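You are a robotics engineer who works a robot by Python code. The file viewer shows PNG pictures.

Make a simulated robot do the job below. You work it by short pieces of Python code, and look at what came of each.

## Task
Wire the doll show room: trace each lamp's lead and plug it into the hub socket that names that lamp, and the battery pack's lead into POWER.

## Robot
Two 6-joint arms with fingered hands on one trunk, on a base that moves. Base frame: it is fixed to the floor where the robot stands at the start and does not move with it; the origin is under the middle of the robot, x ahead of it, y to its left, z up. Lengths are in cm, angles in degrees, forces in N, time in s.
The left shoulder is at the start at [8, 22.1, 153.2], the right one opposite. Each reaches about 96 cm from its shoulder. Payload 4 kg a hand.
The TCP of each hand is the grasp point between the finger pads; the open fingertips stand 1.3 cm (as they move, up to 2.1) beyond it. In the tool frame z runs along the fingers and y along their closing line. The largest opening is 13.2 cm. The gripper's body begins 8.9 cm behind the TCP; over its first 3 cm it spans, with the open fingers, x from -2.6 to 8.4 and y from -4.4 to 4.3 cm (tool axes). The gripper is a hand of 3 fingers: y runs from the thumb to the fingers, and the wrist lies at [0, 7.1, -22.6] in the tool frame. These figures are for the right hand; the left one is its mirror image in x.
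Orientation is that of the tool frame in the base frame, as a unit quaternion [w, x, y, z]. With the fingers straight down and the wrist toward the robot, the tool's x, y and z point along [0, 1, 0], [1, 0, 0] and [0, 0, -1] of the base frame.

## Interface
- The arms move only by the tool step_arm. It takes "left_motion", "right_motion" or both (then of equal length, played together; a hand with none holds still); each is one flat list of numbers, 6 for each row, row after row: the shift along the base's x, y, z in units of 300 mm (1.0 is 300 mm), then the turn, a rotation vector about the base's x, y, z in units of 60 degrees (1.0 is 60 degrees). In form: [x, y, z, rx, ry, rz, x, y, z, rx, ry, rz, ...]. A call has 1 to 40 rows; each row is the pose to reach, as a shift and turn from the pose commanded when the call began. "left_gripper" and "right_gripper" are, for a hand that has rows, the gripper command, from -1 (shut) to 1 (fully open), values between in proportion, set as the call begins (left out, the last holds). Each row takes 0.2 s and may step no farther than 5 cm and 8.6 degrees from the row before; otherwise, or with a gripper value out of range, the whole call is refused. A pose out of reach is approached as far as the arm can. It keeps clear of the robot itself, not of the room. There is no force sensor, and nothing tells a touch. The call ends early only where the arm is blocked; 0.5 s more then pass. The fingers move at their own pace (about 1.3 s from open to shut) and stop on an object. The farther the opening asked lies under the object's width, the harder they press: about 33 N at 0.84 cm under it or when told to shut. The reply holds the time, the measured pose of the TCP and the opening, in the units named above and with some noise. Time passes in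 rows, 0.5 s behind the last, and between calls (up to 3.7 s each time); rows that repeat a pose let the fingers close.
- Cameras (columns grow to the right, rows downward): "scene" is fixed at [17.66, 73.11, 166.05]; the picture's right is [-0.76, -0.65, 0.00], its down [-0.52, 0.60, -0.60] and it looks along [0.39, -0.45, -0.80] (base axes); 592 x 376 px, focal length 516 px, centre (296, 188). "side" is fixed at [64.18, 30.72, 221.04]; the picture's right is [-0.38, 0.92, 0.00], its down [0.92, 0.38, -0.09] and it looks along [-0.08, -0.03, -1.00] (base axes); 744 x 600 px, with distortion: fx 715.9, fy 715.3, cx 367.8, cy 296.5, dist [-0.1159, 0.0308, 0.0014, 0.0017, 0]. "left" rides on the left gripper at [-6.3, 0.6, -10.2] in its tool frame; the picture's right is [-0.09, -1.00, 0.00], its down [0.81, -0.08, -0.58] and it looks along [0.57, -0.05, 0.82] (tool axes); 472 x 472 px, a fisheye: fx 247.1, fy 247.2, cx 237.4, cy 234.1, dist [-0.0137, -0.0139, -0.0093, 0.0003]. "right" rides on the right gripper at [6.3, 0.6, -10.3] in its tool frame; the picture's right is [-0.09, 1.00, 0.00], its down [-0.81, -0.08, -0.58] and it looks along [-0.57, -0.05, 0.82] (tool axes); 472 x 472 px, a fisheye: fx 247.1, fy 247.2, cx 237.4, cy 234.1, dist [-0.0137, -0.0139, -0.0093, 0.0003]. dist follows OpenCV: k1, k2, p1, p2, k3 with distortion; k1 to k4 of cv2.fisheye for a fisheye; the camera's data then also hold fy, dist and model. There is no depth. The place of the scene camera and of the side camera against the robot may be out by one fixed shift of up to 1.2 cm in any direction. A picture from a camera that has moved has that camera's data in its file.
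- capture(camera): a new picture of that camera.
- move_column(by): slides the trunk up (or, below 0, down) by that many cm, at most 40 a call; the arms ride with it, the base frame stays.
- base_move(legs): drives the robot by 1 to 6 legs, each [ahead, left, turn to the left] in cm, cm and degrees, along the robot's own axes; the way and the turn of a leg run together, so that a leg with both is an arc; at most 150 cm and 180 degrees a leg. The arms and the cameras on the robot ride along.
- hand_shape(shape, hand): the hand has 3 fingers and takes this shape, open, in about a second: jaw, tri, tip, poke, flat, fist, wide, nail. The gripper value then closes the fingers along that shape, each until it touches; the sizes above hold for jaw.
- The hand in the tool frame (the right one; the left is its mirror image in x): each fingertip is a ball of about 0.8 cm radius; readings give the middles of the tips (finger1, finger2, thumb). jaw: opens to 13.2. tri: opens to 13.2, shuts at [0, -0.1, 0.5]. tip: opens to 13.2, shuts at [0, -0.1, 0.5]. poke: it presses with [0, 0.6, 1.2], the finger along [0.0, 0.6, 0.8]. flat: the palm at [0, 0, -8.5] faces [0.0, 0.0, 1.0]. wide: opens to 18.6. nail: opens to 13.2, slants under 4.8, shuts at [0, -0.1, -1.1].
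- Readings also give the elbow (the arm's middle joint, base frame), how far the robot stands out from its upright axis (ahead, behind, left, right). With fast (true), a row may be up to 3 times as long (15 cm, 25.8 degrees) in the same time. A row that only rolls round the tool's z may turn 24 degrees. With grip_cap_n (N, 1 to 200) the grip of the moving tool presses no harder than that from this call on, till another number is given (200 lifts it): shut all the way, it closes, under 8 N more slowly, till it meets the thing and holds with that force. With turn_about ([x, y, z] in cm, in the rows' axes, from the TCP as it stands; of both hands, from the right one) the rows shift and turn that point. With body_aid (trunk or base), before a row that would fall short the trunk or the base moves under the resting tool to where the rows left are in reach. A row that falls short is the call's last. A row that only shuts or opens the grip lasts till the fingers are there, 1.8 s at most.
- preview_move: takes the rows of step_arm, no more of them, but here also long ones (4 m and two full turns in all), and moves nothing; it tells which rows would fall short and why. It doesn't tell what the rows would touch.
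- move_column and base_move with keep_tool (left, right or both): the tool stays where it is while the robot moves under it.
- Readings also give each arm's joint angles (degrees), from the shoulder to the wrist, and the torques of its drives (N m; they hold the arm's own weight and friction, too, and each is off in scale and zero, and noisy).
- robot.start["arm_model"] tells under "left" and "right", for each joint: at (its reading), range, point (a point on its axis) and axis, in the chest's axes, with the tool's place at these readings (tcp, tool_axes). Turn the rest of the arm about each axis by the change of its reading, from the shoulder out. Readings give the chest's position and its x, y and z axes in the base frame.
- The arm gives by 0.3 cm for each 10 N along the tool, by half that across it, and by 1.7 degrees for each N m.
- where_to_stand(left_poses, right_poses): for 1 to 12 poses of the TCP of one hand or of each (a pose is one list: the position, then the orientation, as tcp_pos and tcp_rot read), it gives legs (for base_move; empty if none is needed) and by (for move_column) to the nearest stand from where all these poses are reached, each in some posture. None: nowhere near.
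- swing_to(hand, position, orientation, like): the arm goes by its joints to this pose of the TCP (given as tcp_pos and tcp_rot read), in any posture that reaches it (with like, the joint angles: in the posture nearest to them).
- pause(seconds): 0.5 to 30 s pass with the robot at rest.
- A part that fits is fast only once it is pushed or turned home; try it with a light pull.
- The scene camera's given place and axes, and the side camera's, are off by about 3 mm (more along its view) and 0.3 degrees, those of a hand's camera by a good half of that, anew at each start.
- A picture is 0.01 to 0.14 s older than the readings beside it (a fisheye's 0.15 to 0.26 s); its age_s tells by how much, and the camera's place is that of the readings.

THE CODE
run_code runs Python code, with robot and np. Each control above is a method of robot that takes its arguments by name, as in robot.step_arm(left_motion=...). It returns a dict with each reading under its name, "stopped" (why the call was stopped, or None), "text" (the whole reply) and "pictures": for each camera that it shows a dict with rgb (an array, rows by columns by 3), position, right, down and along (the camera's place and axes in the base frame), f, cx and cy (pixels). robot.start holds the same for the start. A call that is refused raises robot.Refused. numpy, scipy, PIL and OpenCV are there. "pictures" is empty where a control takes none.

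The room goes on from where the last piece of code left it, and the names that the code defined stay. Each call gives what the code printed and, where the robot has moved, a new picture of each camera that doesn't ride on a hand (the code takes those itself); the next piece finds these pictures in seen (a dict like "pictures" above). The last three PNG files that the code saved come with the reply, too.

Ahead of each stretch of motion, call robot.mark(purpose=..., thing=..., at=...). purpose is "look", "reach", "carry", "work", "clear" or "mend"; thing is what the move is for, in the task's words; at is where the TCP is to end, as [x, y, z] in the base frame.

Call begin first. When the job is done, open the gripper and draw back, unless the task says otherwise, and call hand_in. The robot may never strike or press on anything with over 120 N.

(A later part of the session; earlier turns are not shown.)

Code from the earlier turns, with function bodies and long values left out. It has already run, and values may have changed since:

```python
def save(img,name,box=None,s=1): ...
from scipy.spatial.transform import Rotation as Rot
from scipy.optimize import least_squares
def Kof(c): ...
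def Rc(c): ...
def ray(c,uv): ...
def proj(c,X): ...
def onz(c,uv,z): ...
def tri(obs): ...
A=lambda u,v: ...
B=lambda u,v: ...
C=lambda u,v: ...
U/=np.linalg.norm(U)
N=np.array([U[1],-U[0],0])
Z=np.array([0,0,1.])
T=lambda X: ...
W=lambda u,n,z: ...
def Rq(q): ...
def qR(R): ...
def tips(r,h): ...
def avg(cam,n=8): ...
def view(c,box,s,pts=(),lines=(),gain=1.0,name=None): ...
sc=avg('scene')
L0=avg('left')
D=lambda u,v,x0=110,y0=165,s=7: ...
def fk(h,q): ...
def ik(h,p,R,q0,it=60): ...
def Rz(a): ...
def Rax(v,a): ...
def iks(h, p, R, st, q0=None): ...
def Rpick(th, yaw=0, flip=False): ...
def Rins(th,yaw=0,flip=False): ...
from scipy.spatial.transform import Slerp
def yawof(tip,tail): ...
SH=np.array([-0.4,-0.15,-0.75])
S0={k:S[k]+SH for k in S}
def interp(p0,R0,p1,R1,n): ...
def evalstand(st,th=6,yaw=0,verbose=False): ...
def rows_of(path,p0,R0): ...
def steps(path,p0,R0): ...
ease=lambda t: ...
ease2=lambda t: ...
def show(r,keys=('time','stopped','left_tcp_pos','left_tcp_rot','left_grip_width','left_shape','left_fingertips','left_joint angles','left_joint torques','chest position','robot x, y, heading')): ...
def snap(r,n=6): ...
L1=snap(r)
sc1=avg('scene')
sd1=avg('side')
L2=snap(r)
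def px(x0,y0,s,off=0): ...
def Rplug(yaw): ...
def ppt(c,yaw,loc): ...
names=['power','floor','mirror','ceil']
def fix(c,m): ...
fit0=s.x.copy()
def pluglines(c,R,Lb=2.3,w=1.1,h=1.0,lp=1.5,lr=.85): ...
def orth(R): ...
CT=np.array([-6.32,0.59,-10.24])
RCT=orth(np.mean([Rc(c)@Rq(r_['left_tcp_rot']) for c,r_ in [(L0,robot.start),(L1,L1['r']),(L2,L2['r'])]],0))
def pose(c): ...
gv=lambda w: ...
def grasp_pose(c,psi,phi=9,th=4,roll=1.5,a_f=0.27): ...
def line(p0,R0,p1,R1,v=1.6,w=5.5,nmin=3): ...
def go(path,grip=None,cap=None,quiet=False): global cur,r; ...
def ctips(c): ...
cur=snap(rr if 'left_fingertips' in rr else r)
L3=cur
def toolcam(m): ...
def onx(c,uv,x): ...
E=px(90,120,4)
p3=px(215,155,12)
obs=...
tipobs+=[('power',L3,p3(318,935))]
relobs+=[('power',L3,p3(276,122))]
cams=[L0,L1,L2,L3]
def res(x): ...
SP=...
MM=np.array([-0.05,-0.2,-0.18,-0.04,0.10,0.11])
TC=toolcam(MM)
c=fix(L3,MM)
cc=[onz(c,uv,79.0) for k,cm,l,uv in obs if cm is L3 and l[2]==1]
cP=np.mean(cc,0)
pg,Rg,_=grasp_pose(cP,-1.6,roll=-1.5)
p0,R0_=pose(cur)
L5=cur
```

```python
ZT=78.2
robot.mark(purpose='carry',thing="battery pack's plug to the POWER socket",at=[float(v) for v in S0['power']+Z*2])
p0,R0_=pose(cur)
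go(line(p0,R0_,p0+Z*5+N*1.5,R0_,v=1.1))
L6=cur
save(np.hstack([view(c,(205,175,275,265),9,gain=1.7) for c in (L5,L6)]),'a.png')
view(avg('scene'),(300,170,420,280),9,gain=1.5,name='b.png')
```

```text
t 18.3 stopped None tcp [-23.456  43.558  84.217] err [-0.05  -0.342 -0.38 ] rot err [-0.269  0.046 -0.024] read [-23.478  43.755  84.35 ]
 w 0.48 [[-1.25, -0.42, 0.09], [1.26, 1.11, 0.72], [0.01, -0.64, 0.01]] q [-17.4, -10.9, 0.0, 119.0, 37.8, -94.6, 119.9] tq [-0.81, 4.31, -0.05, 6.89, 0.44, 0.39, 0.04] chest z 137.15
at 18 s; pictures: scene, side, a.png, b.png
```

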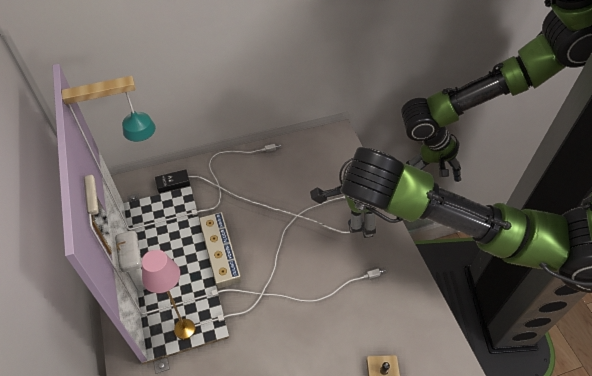

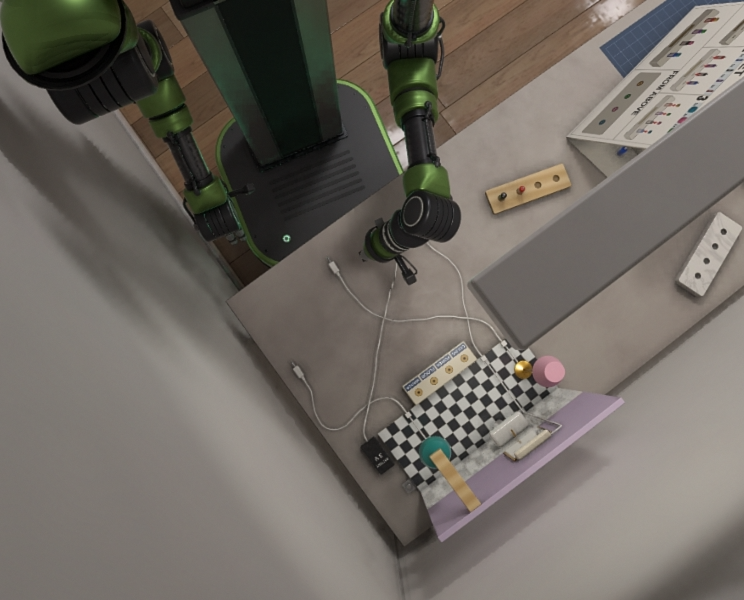

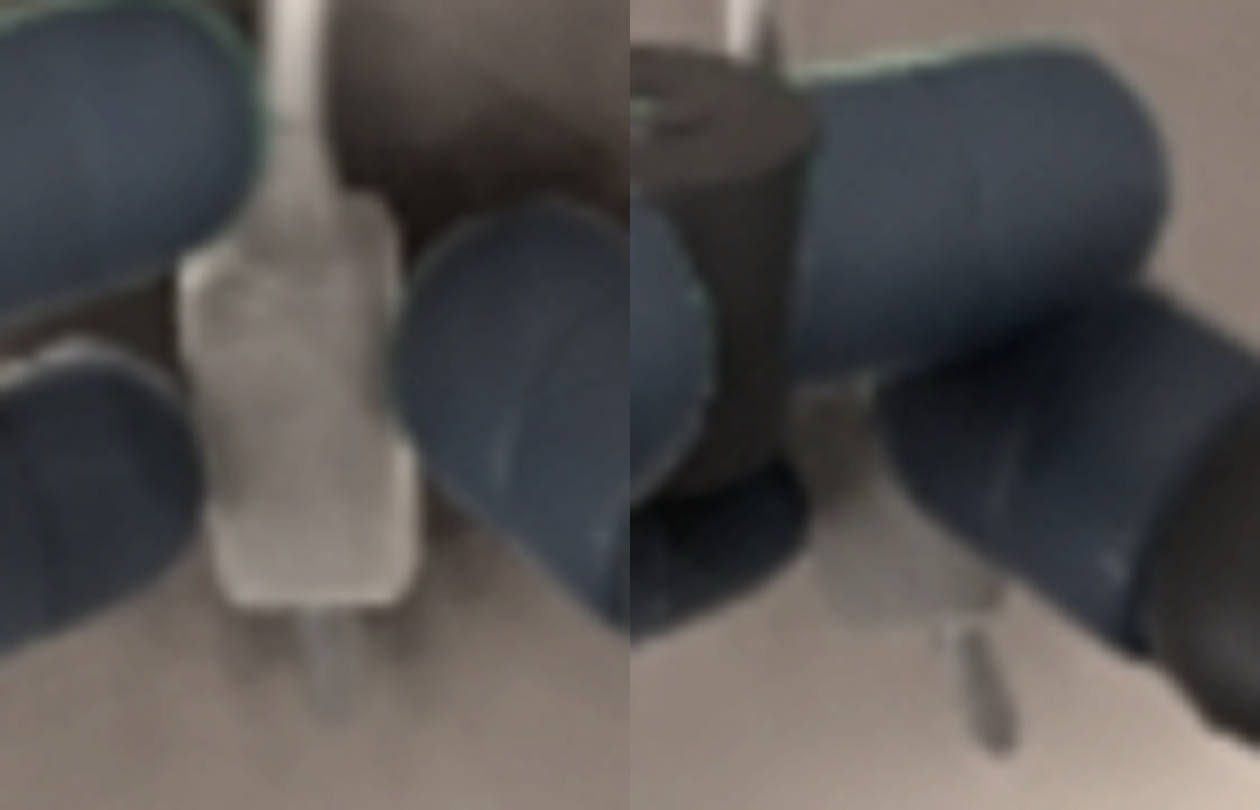

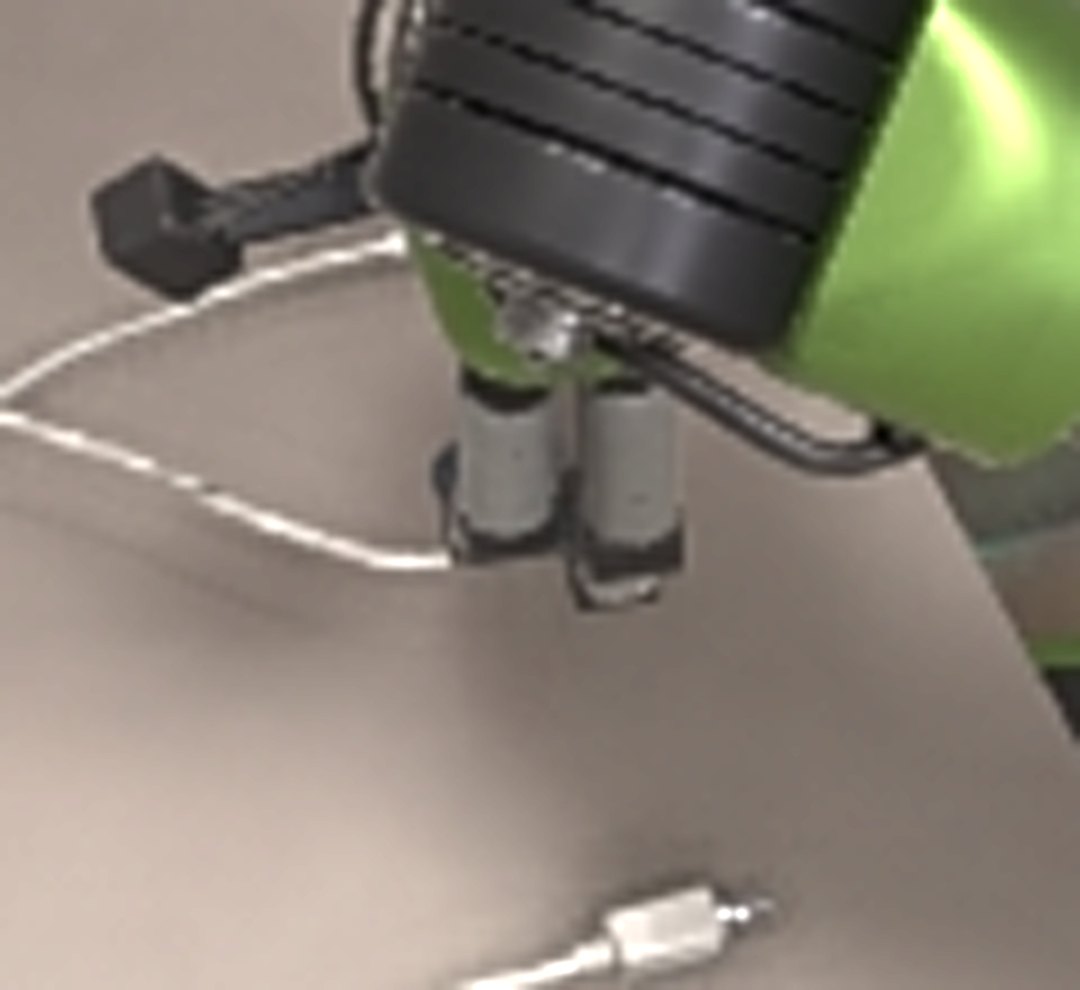

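```python
view(fix(cur,MM),(140,110,340,310),5,pts=ctips(cur),gain=2.2,name='a.png')
view(cur,(215,210,275,270),16,gain=2.6,name='b.png')
view(avg('side'),(350,215,440,305),10,gain=1.6,name='c.png')
```

```text
at 18 s; pictures: a.png, b.png, c.png
```

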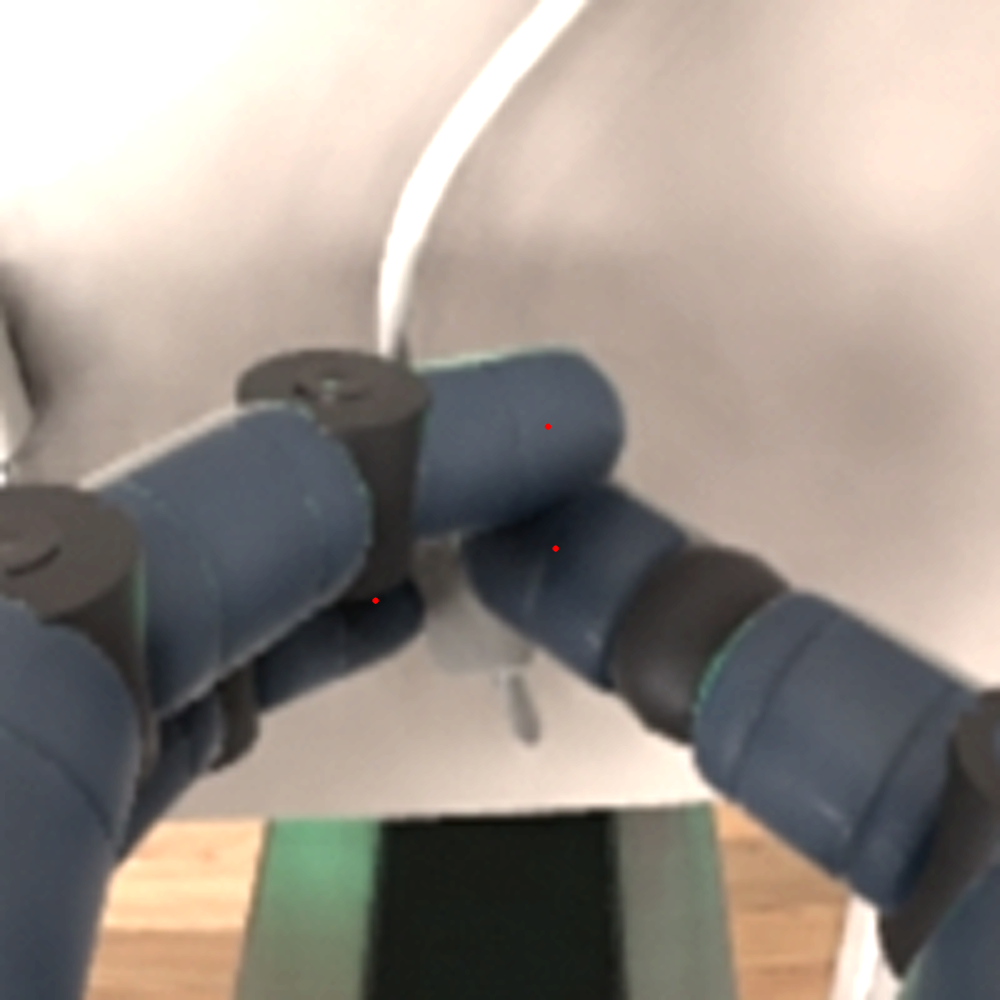

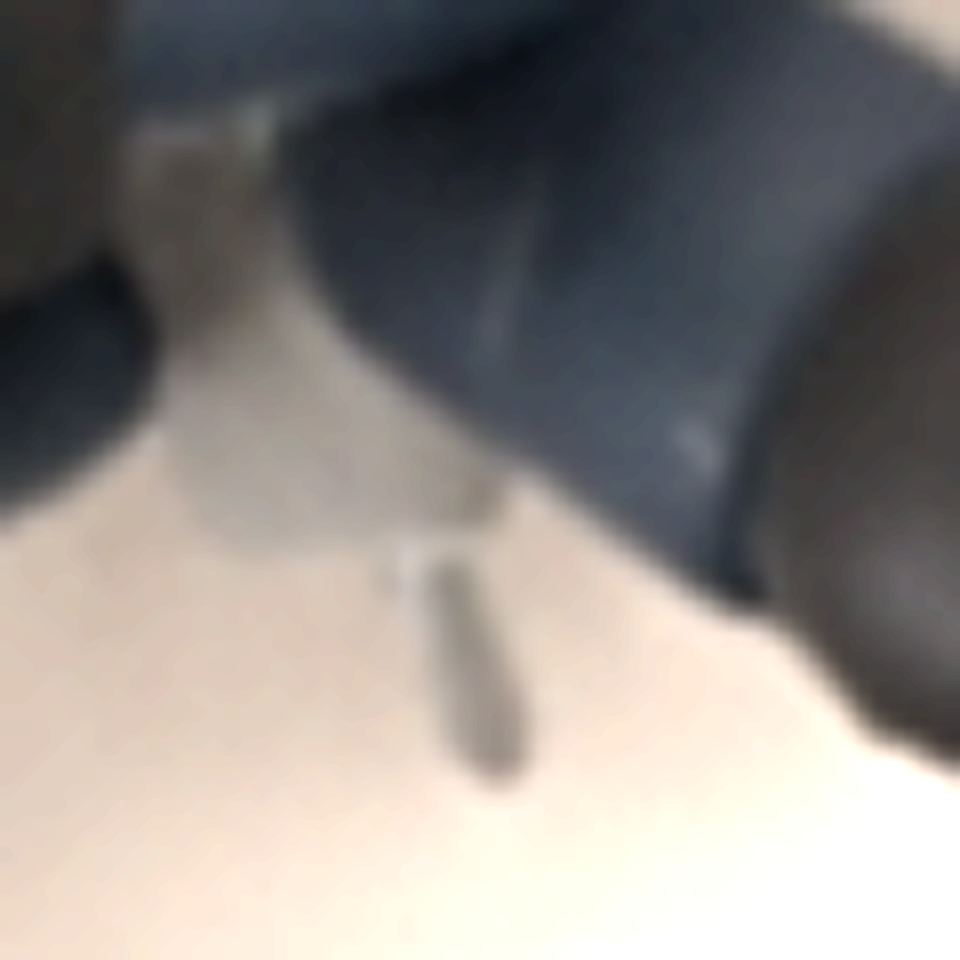

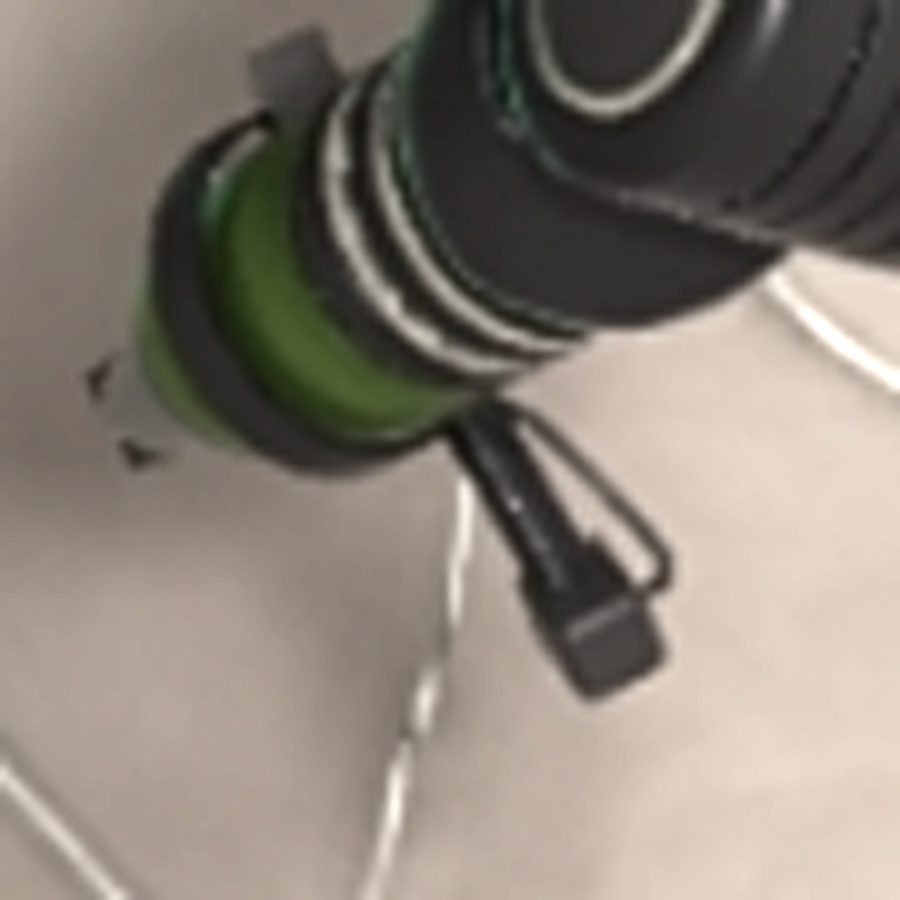

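```python
F=px(215,210,16);G=px(140,110,5)
ft=np.array(cur['r']['left_fingertips']);d=ft[1]-ft[2];mid=(ft[1]+ft[2])/2;d/=np.linalg.norm(d)
o,r1=ray(TC,F(497,782));_,r2=ray(TC,G(393,345))
nrm=np.cross(r1,r2);nrm/=np.linalg.norm(nrm);a=np.cross(nrm,d);a*=np.sign(a[0])/np.linalg.norm(a)
print('d',d,'axis',a,'mid off plane',(mid-o)@nrm)
def plugR(phi,th,ro):  # tool frame: a, l(+y), up(-z)
    return Rax([0,0,1],-phi)@Rax([0,1,0],-th)@Rax([1,0,0],ro)@np.diag([1,1,-1.])
def fitplug(pts,x0,Lb=2.26,w=1.12,h=.95,lp=1.52,extra=None):
    def f(x):
        R=plugR(*x[3:6]);o=[]
        for l,uv in pts:
            o+=list(proj(TC,x[:3]+R@np.array(l))-uv)
        return o+(extra(x,R) if extra else [])
    s=least_squares(f,x0);sd_=np.sqrt(np.diag(np.linalg.pinv(s.jac.T@s.jac)))*.5
    return s.x,sd_,s.fun
for z in (0.4,0.8,1.2):
    x,sd_,fu=fitplug([((2.65,0,0),F(497,782)),((1.13,.56,.47),F(212,560)),((1.13,-.56,.47),F(508,530)),((-2.0,0,0),G(395,372))],[.5,0,.8,25,0,20],extra=lambda x,R:[(x[2]-z)*50])
    print(x,fu.round(1))
H5=px(205,175,9)
x5,sd_,fu=fitplug([((2.65,0,0),H5(333,730)),((1.13,.56,.47),H5(222,608)),((1.13,-.56,.47),H5(420,604)),((-1.13,.56,.47),H5(178,268)),((-1.13,-.56,-.47),H5(392,192)),((-2.0,0,0),H5(298,128))],[.5,0,.8,10,4,0]);print('L5',x5,sd_,fu.round(1))
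```

```text
d [0.552 0.773 0.314] axis [ 0.806 -0.397 -0.439] mid off plane -0.10849574156491364
[ 0.367  0.252  0.399 22.344 -1.37  12.937] [ 0.6  0.4 -1.4 -0.4  0.4 -0.7  0.3  0.7 -0. ]
[ 0.615  0.24   0.798 22.954 -4.782 12.682] [ 0.6  0.7 -1.1 -0.8 -0.1 -1.4  0.6  1.3 -0.1]
[ 0.866  0.227  1.196 23.544 -8.091 12.275] [ 0.6  0.9 -0.9 -1.1 -0.5 -2.2  0.9  2.1 -0.2]
L5 [ 0.748 -0.152  1.09   9.159  2.737  4.713] [0.092 0.016 0.151 0.425 1.244 1.645] [ 0.2  0.2  0.3 -0.6 -1.4 -0.2  1.4  2.1  0.7  0.9 -1.2 -2.4]
at 18 s; pictures: none, as the robot has not moved
```

```python
def intool(X,c):
    p,R=pose(c);return R.T@(X-p)
def shifted(c):
    d=dict(c);d['position']=np.array(c['position'])+SH;return d
def retool(cam,c):
    p,R=pose(c);d=dict(cam);d['position']=R.T@(np.array(cam['position'])+SH-p)
    for k in('right','down','along'): d[k]=R.T@np.array(cam[k])
    return d
sd6=avg('side');sc6=avg('scene')
t0=retool(sc,L0);t1=retool(sd1,L1);t6=retool(sd6,L6);s1=retool(sc1,L1);s6=retool(sc6,L6)
def grid(x): return [((x,-2,z),(x,2,z)) for z in(-10,-12,-14)]+[((x,0,-9),(x,0,-15))]
a=view(t0,(360,170,450,260),7,lines=grid(4),gain=1.8);b=view(t1,(345,170,435,260),7,lines=grid(4),gain=1.8)
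c=view(t6,(350,195,440,285),7,lines=grid(4),gain=1.8);d_=view(s1,(320,70,410,160),7,lines=grid(4),gain=1.8)
save(np.vstack([np.hstack([a,b]),np.hstack([c,d_])]),'a.png')
print(tri([(t0,(390.5,219.5)),(t6,(379,222)),(t1,(378,196))]))
print('camera block',tri([(t6,(411.5,279)),(s6,(317,194))]))
```

```text
(array([  3.532,   0.104, -11.69 ]), [0.44, 0.04, 0.41])
camera block (array([ -7.924,   0.798, -12.454]), [0.06, 0.06])
at 18 s; pictures: a.png
```

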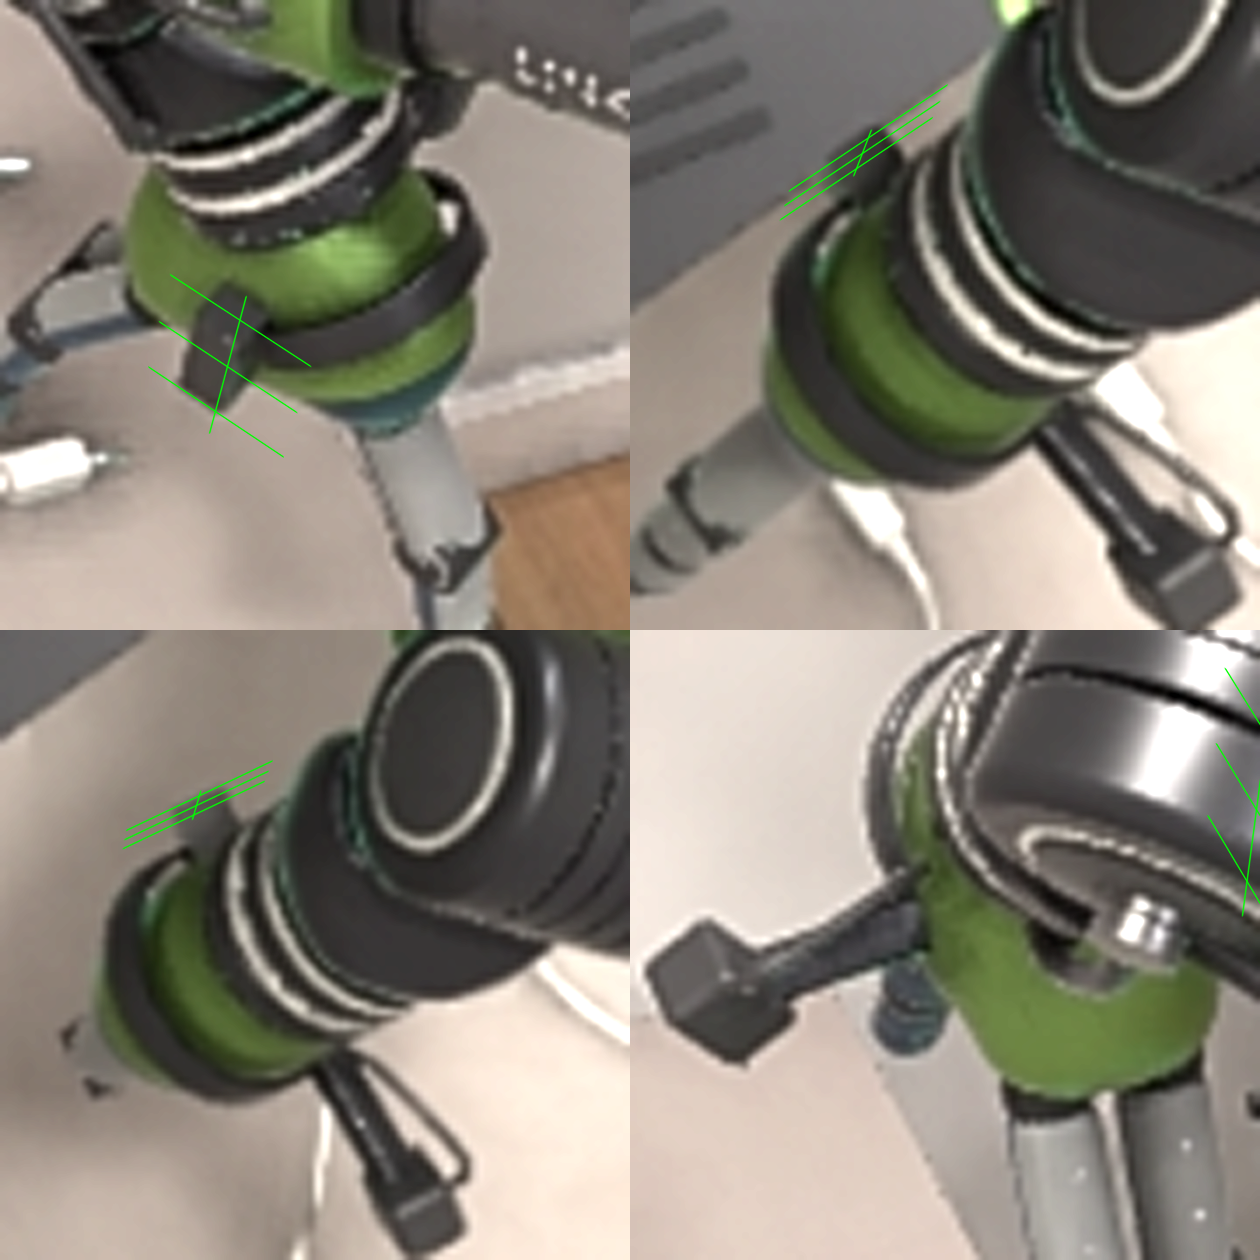

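```python
p0,R0_=pose(cur)
pd=W(-23.5,42.8,79.95)
robot.mark(purpose='mend',thing="battery pack's plug",at=[float(v) for v in pd])
go(line(p0,R0_,pd,R0_,v=1.1))
p0,R0_=pose(cur)
go([(p0,R0_)]*2+line(p0,R0_,p0+Z*2,R0_,v=0.7),grip=gv(2.6))
L7=cur
view(fix(cur,MM),(160,130,320,290),6,pts=ctips(cur),gain=1.8,name='a.png')
```

```text
t 19.7 stopped None tcp [-23.419  43.035  79.92 ] err [ 0.081  0.235 -0.03 ] rot err [0.126 0.069 0.007] read [-23.569  43.004  79.91 ]
 w 0.48 [[-1.25, -0.42, 0.09], [1.26, 1.11, 0.72], [0.01, -0.64, 0.01]] q [-18.2, -12.7, 0.0, 113.4, 37.5, -88.3, 115.9] tq [-0.8, 3.81, 0.17, 6.42, 0.48, 0.3, 0.02] chest z 137.15
t 22.2 stopped None tcp [-23.335  43.031  81.932] err [ 0.084 -0.004  0.011] rot err [-0.067 -0.047 -0.04 ] read [-23.335  43.062  81.94 ]
 w 2.68 [[-1.16, 2.16, 0.6], [1.15, 2.06, 0.58], [0.01, -2.15, 0.37]] q [-18.0, -12.4, 0.0, 116.4, 37.6, -91.0, 117.8] tq [-0.84, 4.74, -0.23, 6.88, 0.46, 0.12, 0.05] chest z 137.15
at 22 s; pictures: scene, side, a.png
```

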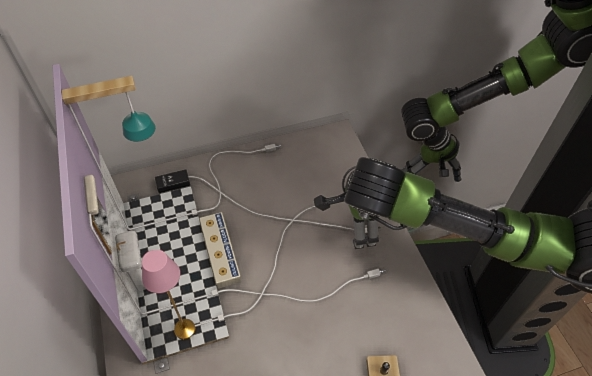

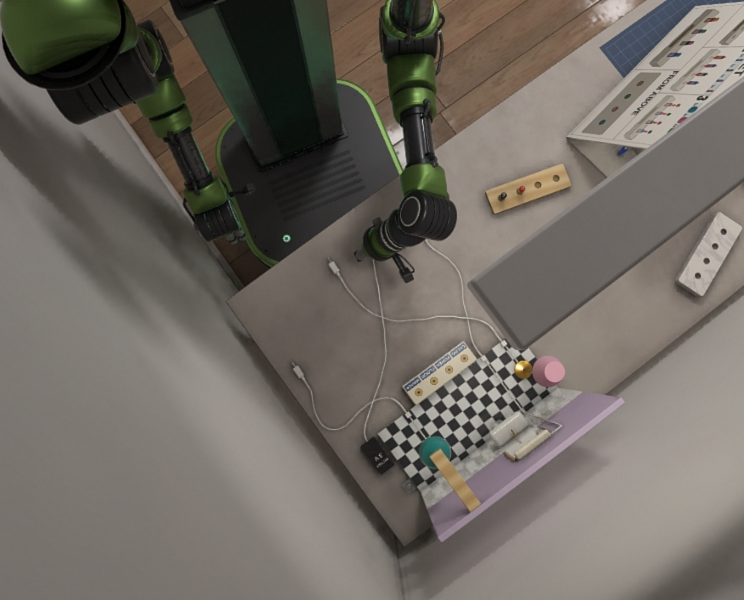

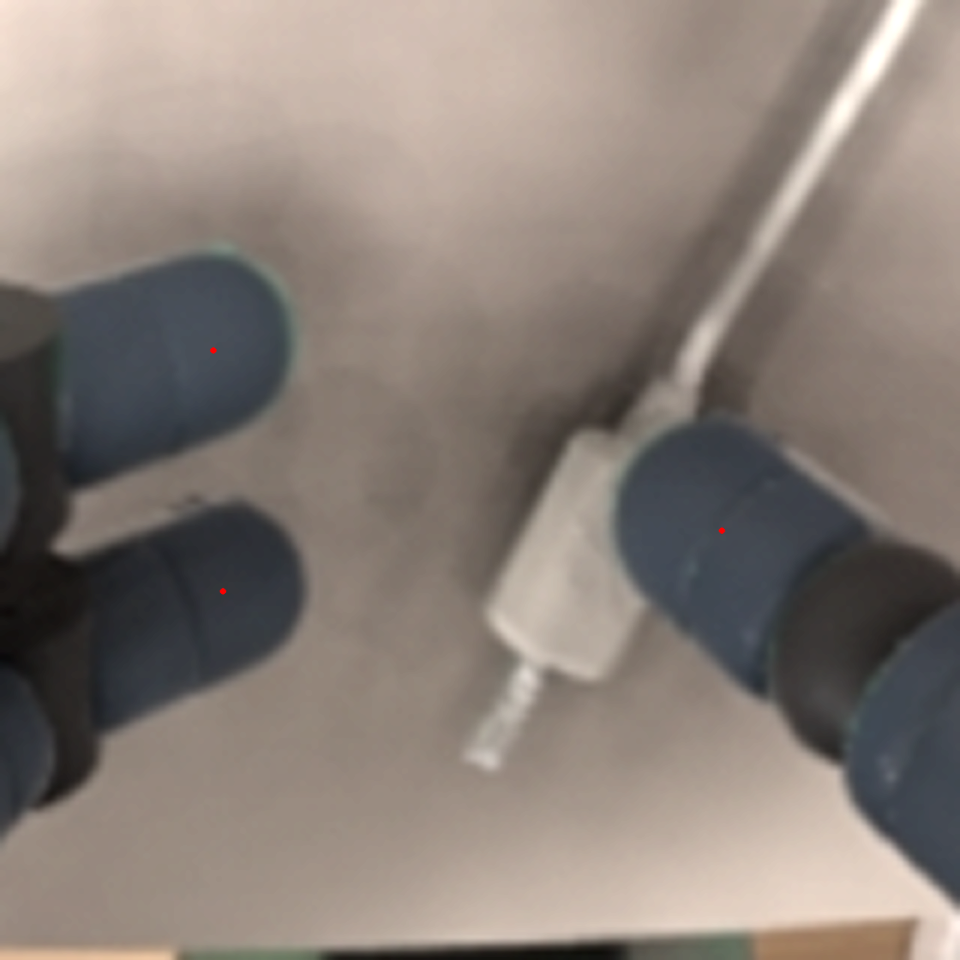

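```python
LB,WB,HB,LP,LR=2.26,1.12,0.9,1.52,0.88
ZT=78.15
def fit_table(cam,pts,x0,hb=HB,wb=WB,free=False):
    c=fix(cam,MM)
    def loc(l):
        if l=='tip': return [LB/2+LP,0,0]
        if l=='rel': return [-LB/2-LR,0,0]
        return np.array(l)*[LB/2,wb/2,hb/2]
    def pr(x):
        R=Rplug(x[2])
        if free: R=Rax(R[:,1],x[3])@Rax(R[:,0],x[4])@R
        return W(x[0],x[1],ZT+hb/2+(x[5] if free else 0)),R
    def f(x):
        p,R=pr(x);return np.concatenate([proj(c,p+R@loc(l))-uv for l,uv in pts])
    s=least_squares(f,list(x0)+([0,0,0] if free else []));print(s.x,s.fun.round(1))
    return s.x,pr(s.x)
K=px(160,130,6)
pts7=[((1,1,1),K(483,617)),((1,-1,1),K(603,690)),((-1,1,-1),K(578,428)),('tip',K(478,770)),('rel',K(678,385))]
x,(p,R)=fit_table(L7,pts7,[-24,41,-35]);fit_table(L7,pts7,[-24,41,-35],free=True);fit_table(L7,pts7,[-24,41,-35],hb=1.12,wb=.9)
view(fix(L7,MM),(225,175,295,270),10,lines=pluglines(p,R,LB,WB,HB),gain=1.8,name='a.png')
view(fix(L7,MM),(100,0,400,300),3,gain=1.5,name='b.png')
```

```text
[-24.297  40.243 -27.913] [ 2.3  3.7 -2.5 -3.4  0.3  1.3  1.9 -8.5 -1.8  4.3]
[-24.339  40.753 -36.42   30.236  13.211   0.61 ] [ 1.9  1.8 -1.9 -2.2  1.2  0.4 -0.8  0.8 -0.4 -0.8]
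[-24.276  40.356 -27.376] [ 3.5  5.2 -4.  -3.   1.2  0.4  1.8 -8.4 -2.3  3.6]
at 22 s; pictures: a.png, b.png
```

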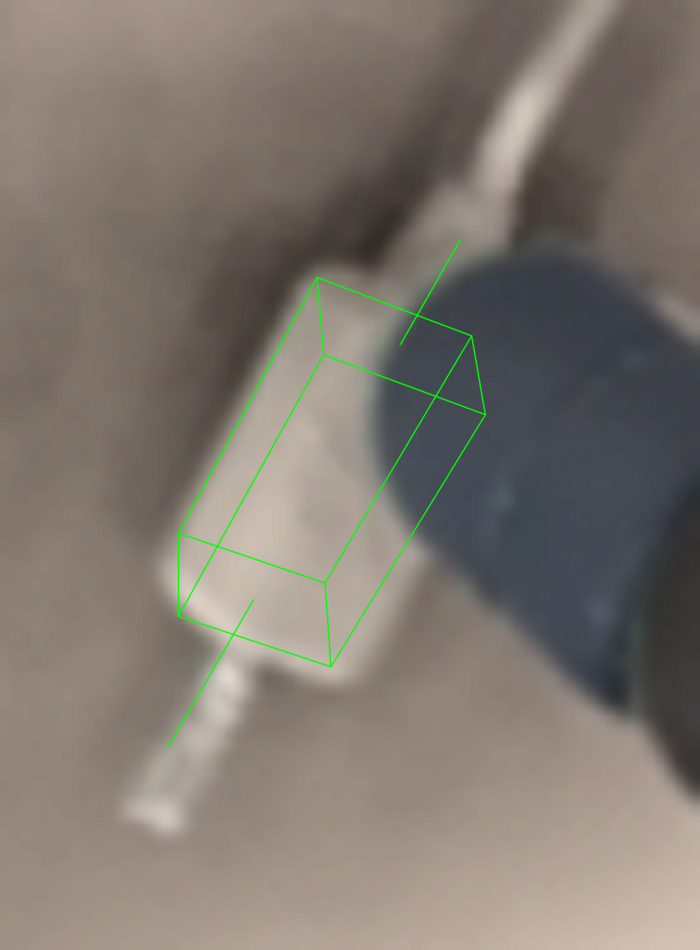

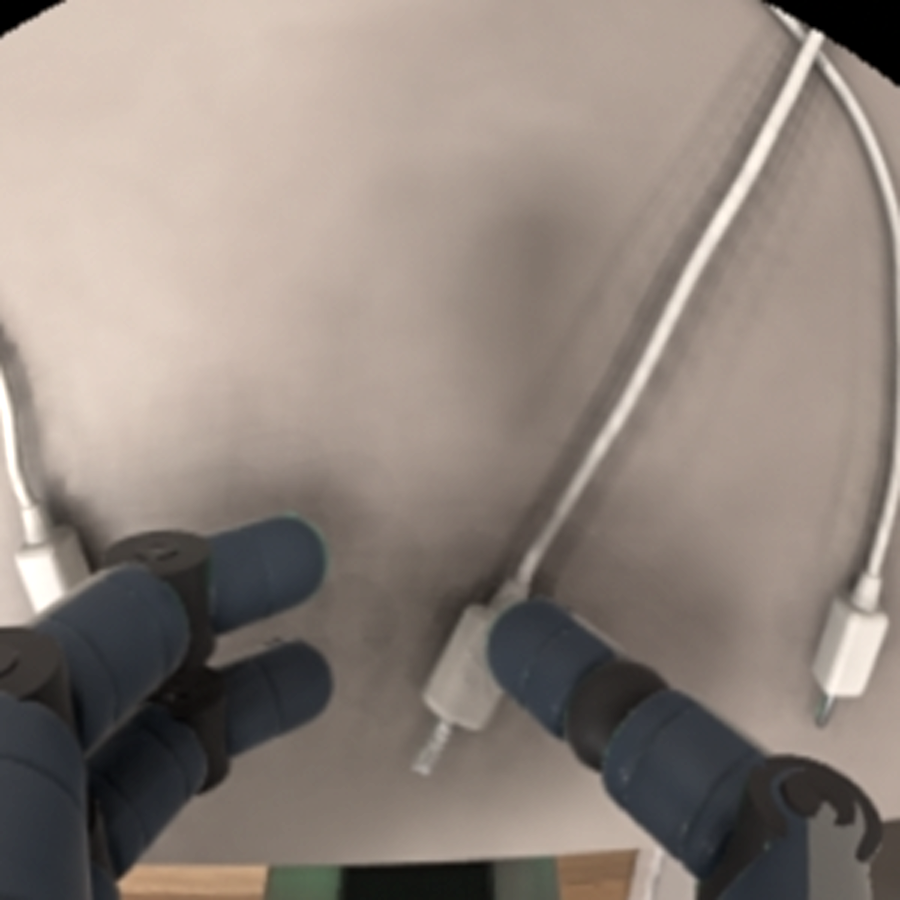

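```python
def graspA(c,psi,th=3,roll=-2.0,shift=0.05):
    Rp=Rplug(psi);a,l=Rp[:,0],Rp[:,1]
    R=Rax(a,roll)@Rax(l,th)@Rz(psi)@Rpick(0)
    tp=np.array([[-1.21,1.35,.5],[1.21,1.35,.5],[0,-1.35,.38]])@R.T
    p=np.array([c[0],c[1],0])+a*(-shift-(tp[0]+tp[1])@a/2)-l*((tp[0]/2+tp[1]/2+tp[2])@l/2)
    p[2]=ZT+0.8-tp[:,2].min()
    return p,R,((tp+p-[c[0],c[1],ZT])@Rp)
pg,Rg,tp=graspA(W(-24.3,40.6,78.6),-30);print(tp)
robot.mark(purpose='mend',thing="battery pack's plug",at=[float(v) for v in pg])
p0,R0_=pose(cur)
go(line(p0,R0_,pg+Z*2.8,Rg,v=1.0))
L8=cur
view(fix(cur,MM),(170,130,310,270),7,pts=ctips(cur),gain=1.8,name='a.png')
view(avg('scene'),(290,170,410,280),9,gain=1.5,name='b.png')
```

```text
[[-1.258  1.353  0.8  ]
 [ 1.158  1.349  0.927]
 [-0.056 -1.351  0.889]]
t 23.9 stopped None tcp [-24.365  40.493  82.251] err [-0.014 -0.165 -0.014] rot err [-0.069  0.164  0.303] read [-24.471  40.71   82.24 ]
 w 2.68 [[-1.16, 2.16, 0.6], [1.15, 2.06, 0.58], [0.01, -2.15, 0.37]] q [-23.2, -11.6, 0.0, 116.6, 38.5, -99.5, 107.1] tq [-1.04, 5.1, 0.2, 6.26, 0.36, 0.15, -0.01] chest z 137.15
at 24 s; pictures: scene, side, a.png, b.png
```

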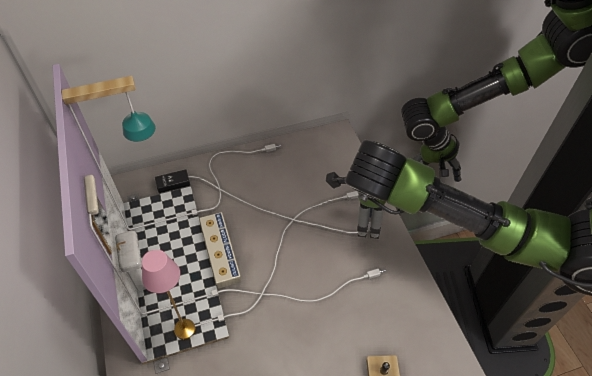

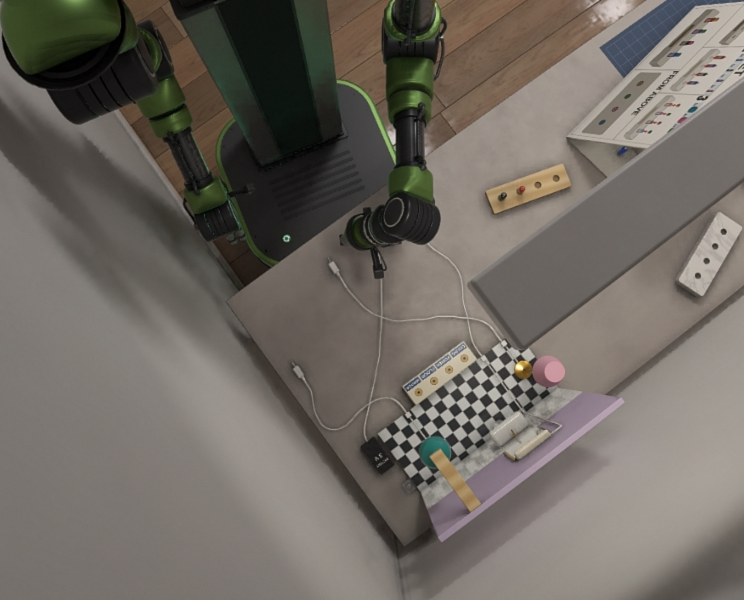

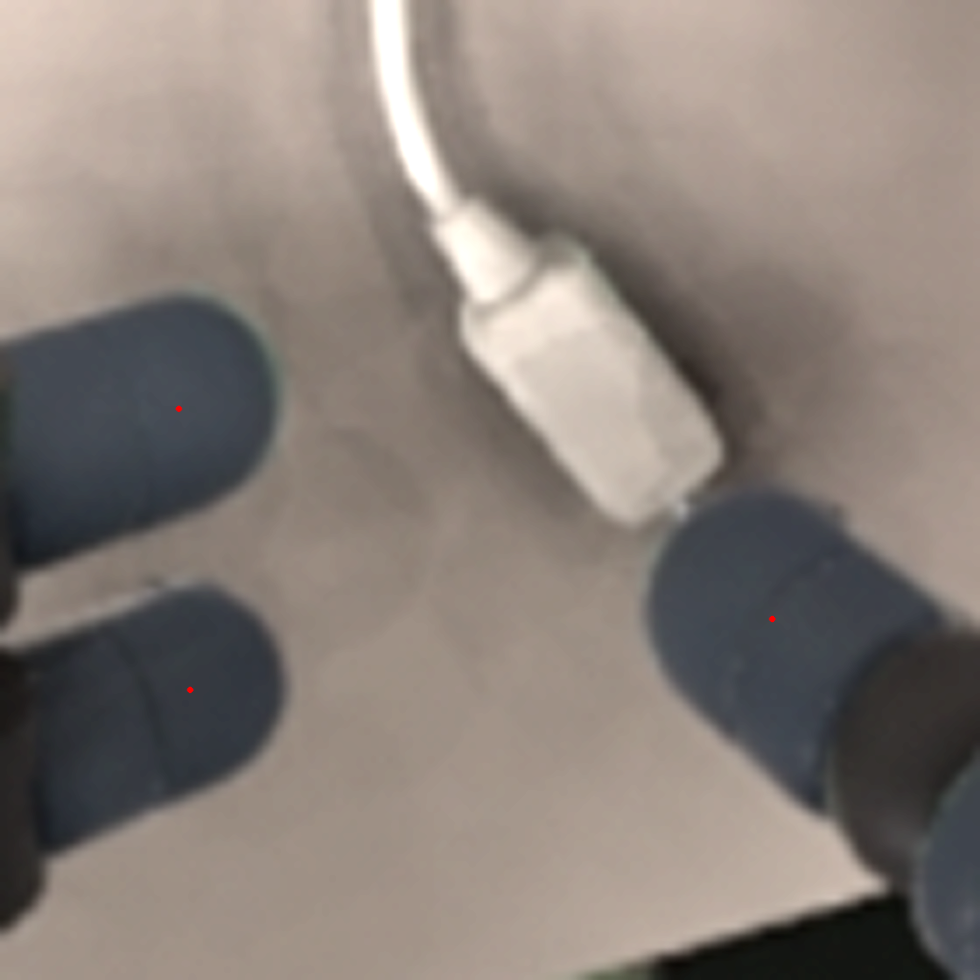

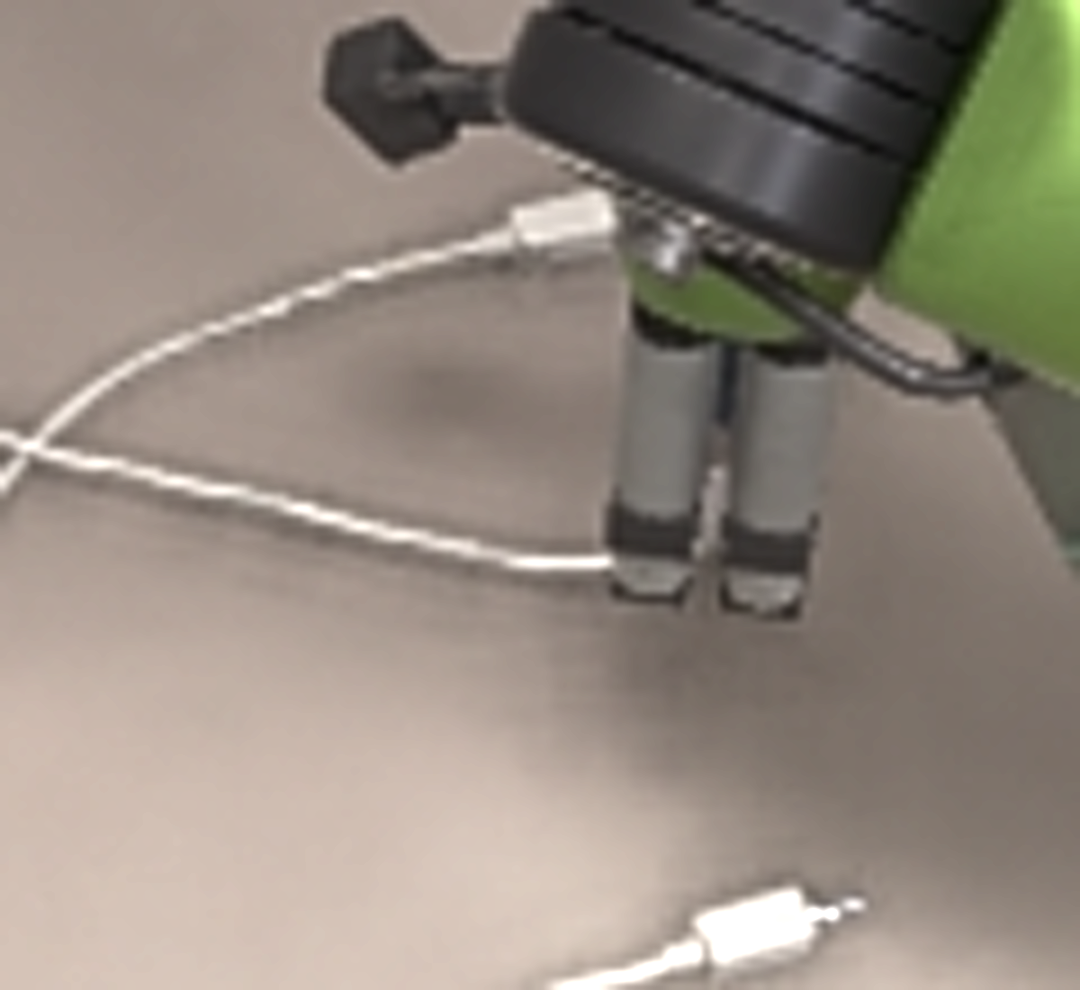

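```python
K=px(170,130,7)
pts8=[((1,1,1),K(622,533)),((1,-1,1),K(730,458)),((-1,1,1),K(462,338)),((-1,-1,1),K(580,265)),((-1,-1,-1),K(567,230)),('rel',K(452,215))]
x,(p,R)=fit_table(L8,pts8,[-25,41,5]);fit_table(L8,pts8,[-25,41,5],free=True);fit_table(L8,pts8,[-25,41,5],hb=1.12,wb=.9)
view(fix(L8,MM),(220,145,295,220),12,lines=pluglines(p,R,LB,WB,HB),gain=1.5,name='a.png')
```

```text
[-25.236  40.168  14.132] [ 0.3 -0.7 -0.1  0.6  0.3  0.7 -1.1  0.5  0.5 -0.2  0.1 -1. ]
[-25.205  40.158  13.173  -0.069  -5.792  -0.   ] [ 0.2 -0.3 -0.2  0.4  0.7  0.7 -0.6 -0.  -0.2  0.2  0.1 -1. ]
[-25.282  40.247  13.875] [ 2.1 -1.  -1.1  2.1  1.8 -0.2 -2.4  1.5 -0.7 -0.6  0.3 -1.9]
at 24 s; pictures: a.png
```

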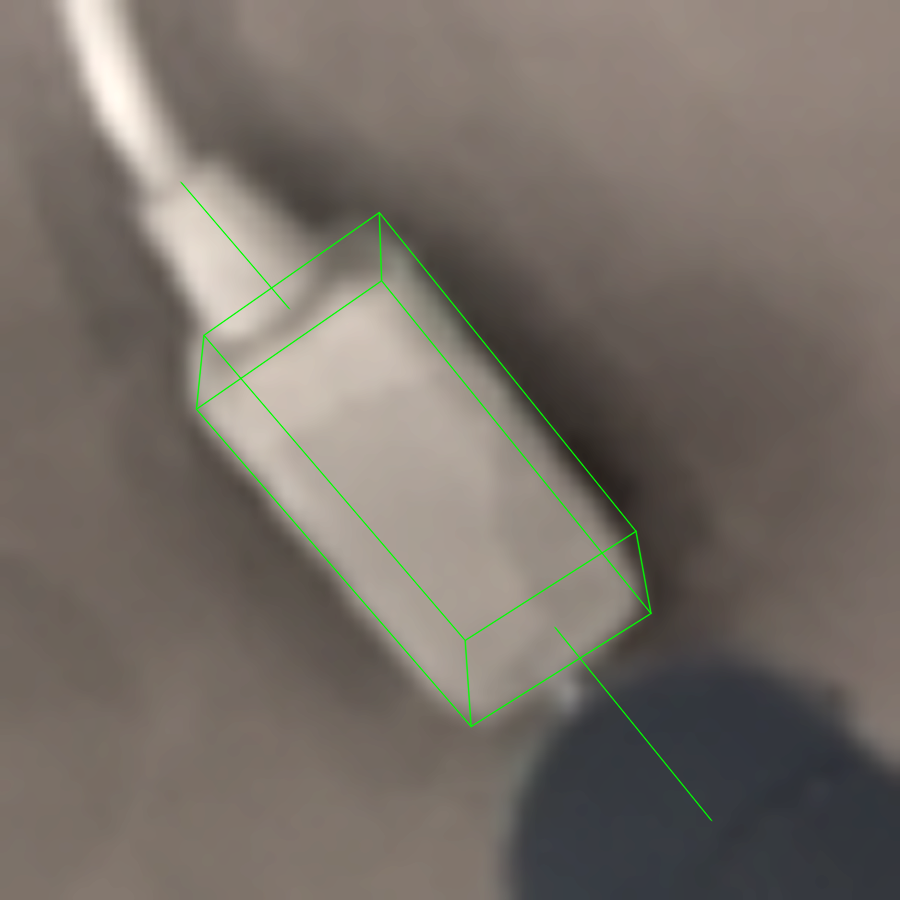

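```python
pg,Rg,tp=graspA(p,x[2],th=2,roll=-2.3);print(tp,T(pg))
p0,R0_=pose(cur)
n=10;sl=Slerp([0,1],Rot.from_matrix([R0_,Rg]));path=[]
for t in np.linspace(0,1,n+1)[1:]:
    sxy=ease2(min(1,t/0.75));sz=t**2.0*(1.5-0.5*t) if t<1 else 1
    path.append((p0+(pg-p0)*[sxy,sxy,min(1,sz)],sl(sxy).as_matrix()))
print(steps(path,p0,R0_),[round(float(q[0][2]),2) for q in path])
go(path)
L9=cur
view(fix(cur,MM),(180,160,300,280),8,pts=ctips(cur),gain=1.8,name='a.png')
```

```text
[[-1.259  1.353  0.8  ]
 [ 1.159  1.35   0.884]
 [-0.054 -1.351  0.854]] [-25.237  40.238  79.437]
(np.float64(0.4206898945929822), np.float64(7.255769151941591)) [82.21, 82.09, 81.91, 81.67, 81.37, 81.04, 80.67, 80.27, 79.86, 79.44]
t 26.3 stopped None tcp [-25.351  40.386  79.526] err [-0.114  0.148  0.089] rot err [ 0.227  0.023 -0.244] read [-25.265  40.418  79.4  ]
 w 2.68 [[-1.16, 2.16, 0.6], [1.15, 2.06, 0.58], [0.01, -2.15, 0.37]] q [-29.5, -18.5, 0.0, 117.8, 22.0, -68.7, 145.6] tq [-1.04, 1.99, 0.4, 6.44, 0.29, 0.5, -0.01] chest z 137.15
at 26 s; pictures: scene, side, a.png
```

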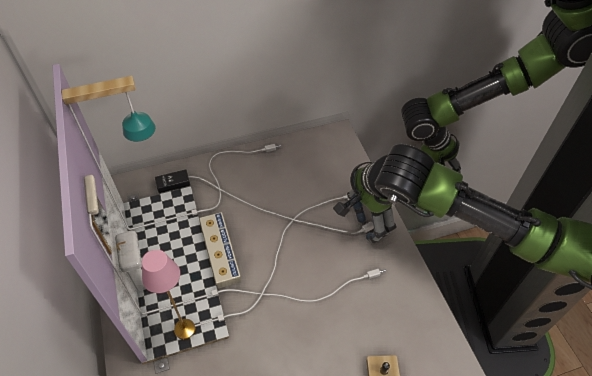

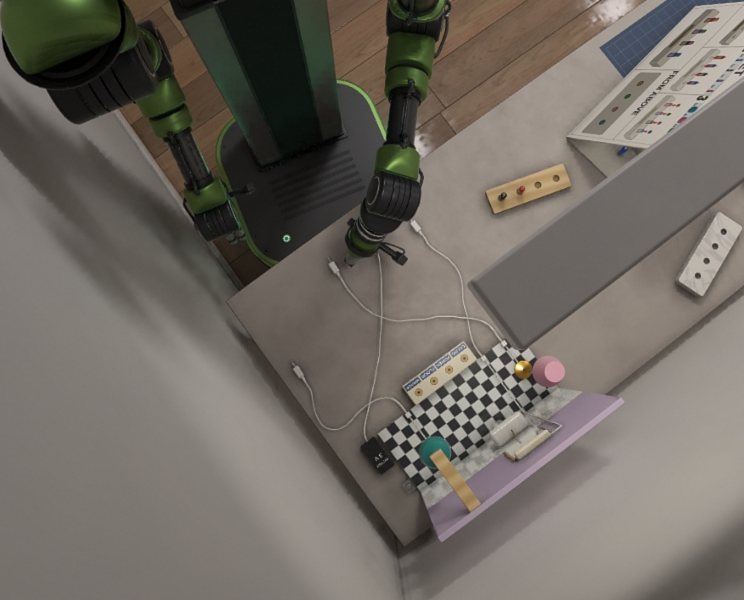

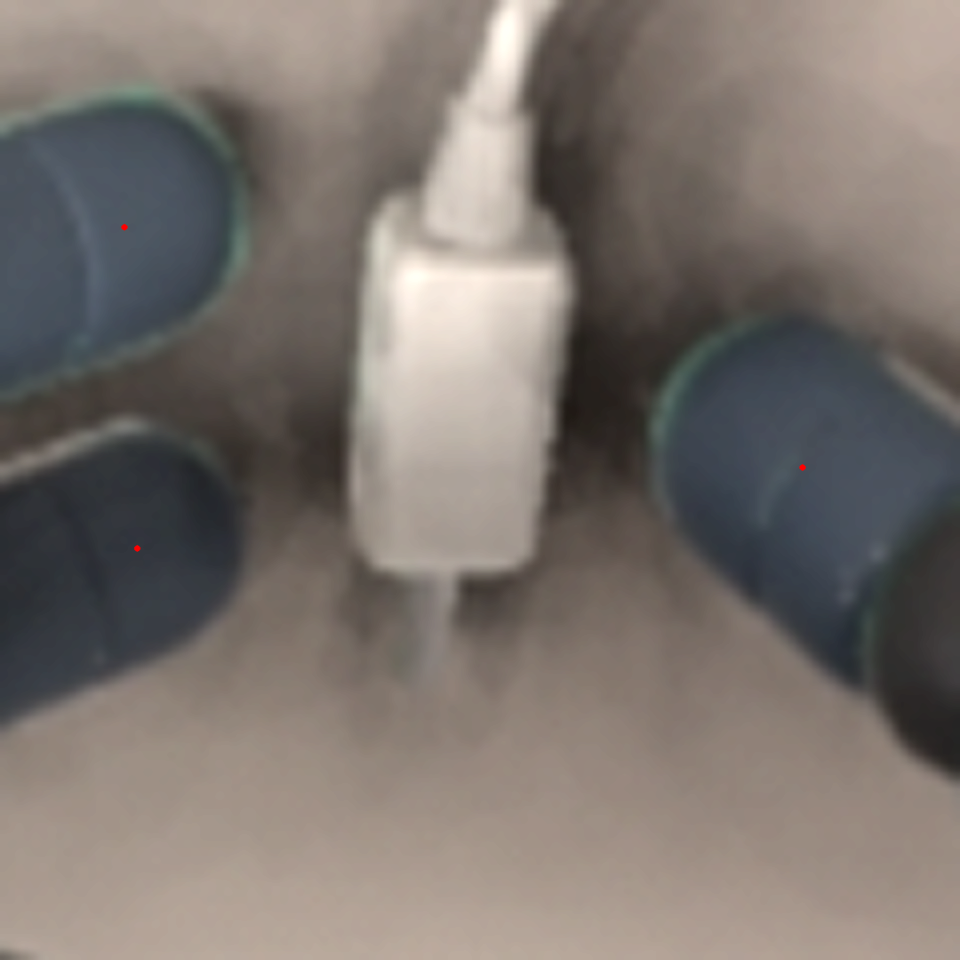

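```python
K=px(180,160,8)
pts9=[((1,1,1),K(383,578)),((1,-1,1),K(535,574)),((-1,1,1),K(398,262)),((-1,-1,1),K(577,265)),((-1,1,-1),K(378,200)),((1,1,-1),K(348,508)),('rel',K(492,105)),('tip',K(420,698))]
x,(p,R)=fit_table(L9,pts9,[-25,41,5],free=True)
print('in tool',intool(p,L9),pose(L9)[1].T@R)
x,(p2_,R2)=fit_table(L9,pts9,[-25,41,5],free=True,hb=1.12,wb=.9)
print('in tool',intool(p2_,L9),pose(L9)[1].T@R2)
view(fix(L9,MM),(210,160,270,260),10,lines=pluglines(p,R,LB,WB,HB),gain=1.3,name='a.png')
view(avg('scene'),(330,200,400,260),14,gain=1.5,name='b.png')
```

```text
[-25.308  40.259  13.6     1.585 -14.716  -0.181] [-1.2 -0.4  0.2 -0.8  0.5  0.5  0.4  0.  -0.4  0.6  0.3 -0.9 -0.2 -0.1  0.3  1.1]
in tool [0.078 0.026 1.112] [[ 1.    -0.005  0.005]
 [ 0.006  0.977 -0.214]
 [ 0.004 -0.214 -0.977]]
[-25.261  40.282  13.904   2.451 -16.041  -0.257] [ 0.9  0.6 -1.6  0.1  2.6  0.9 -1.8  0.2  0.3 -0.6  1.  -1.9 -1.2 -0.8 -0.2  1.4]
in tool [0.045 0.068 1.079] [[ 1.    -0.004 -0.011]
 [ 0.002  0.972 -0.236]
 [-0.012 -0.236 -0.972]]
at 26 s; pictures: a.png, b.png
```

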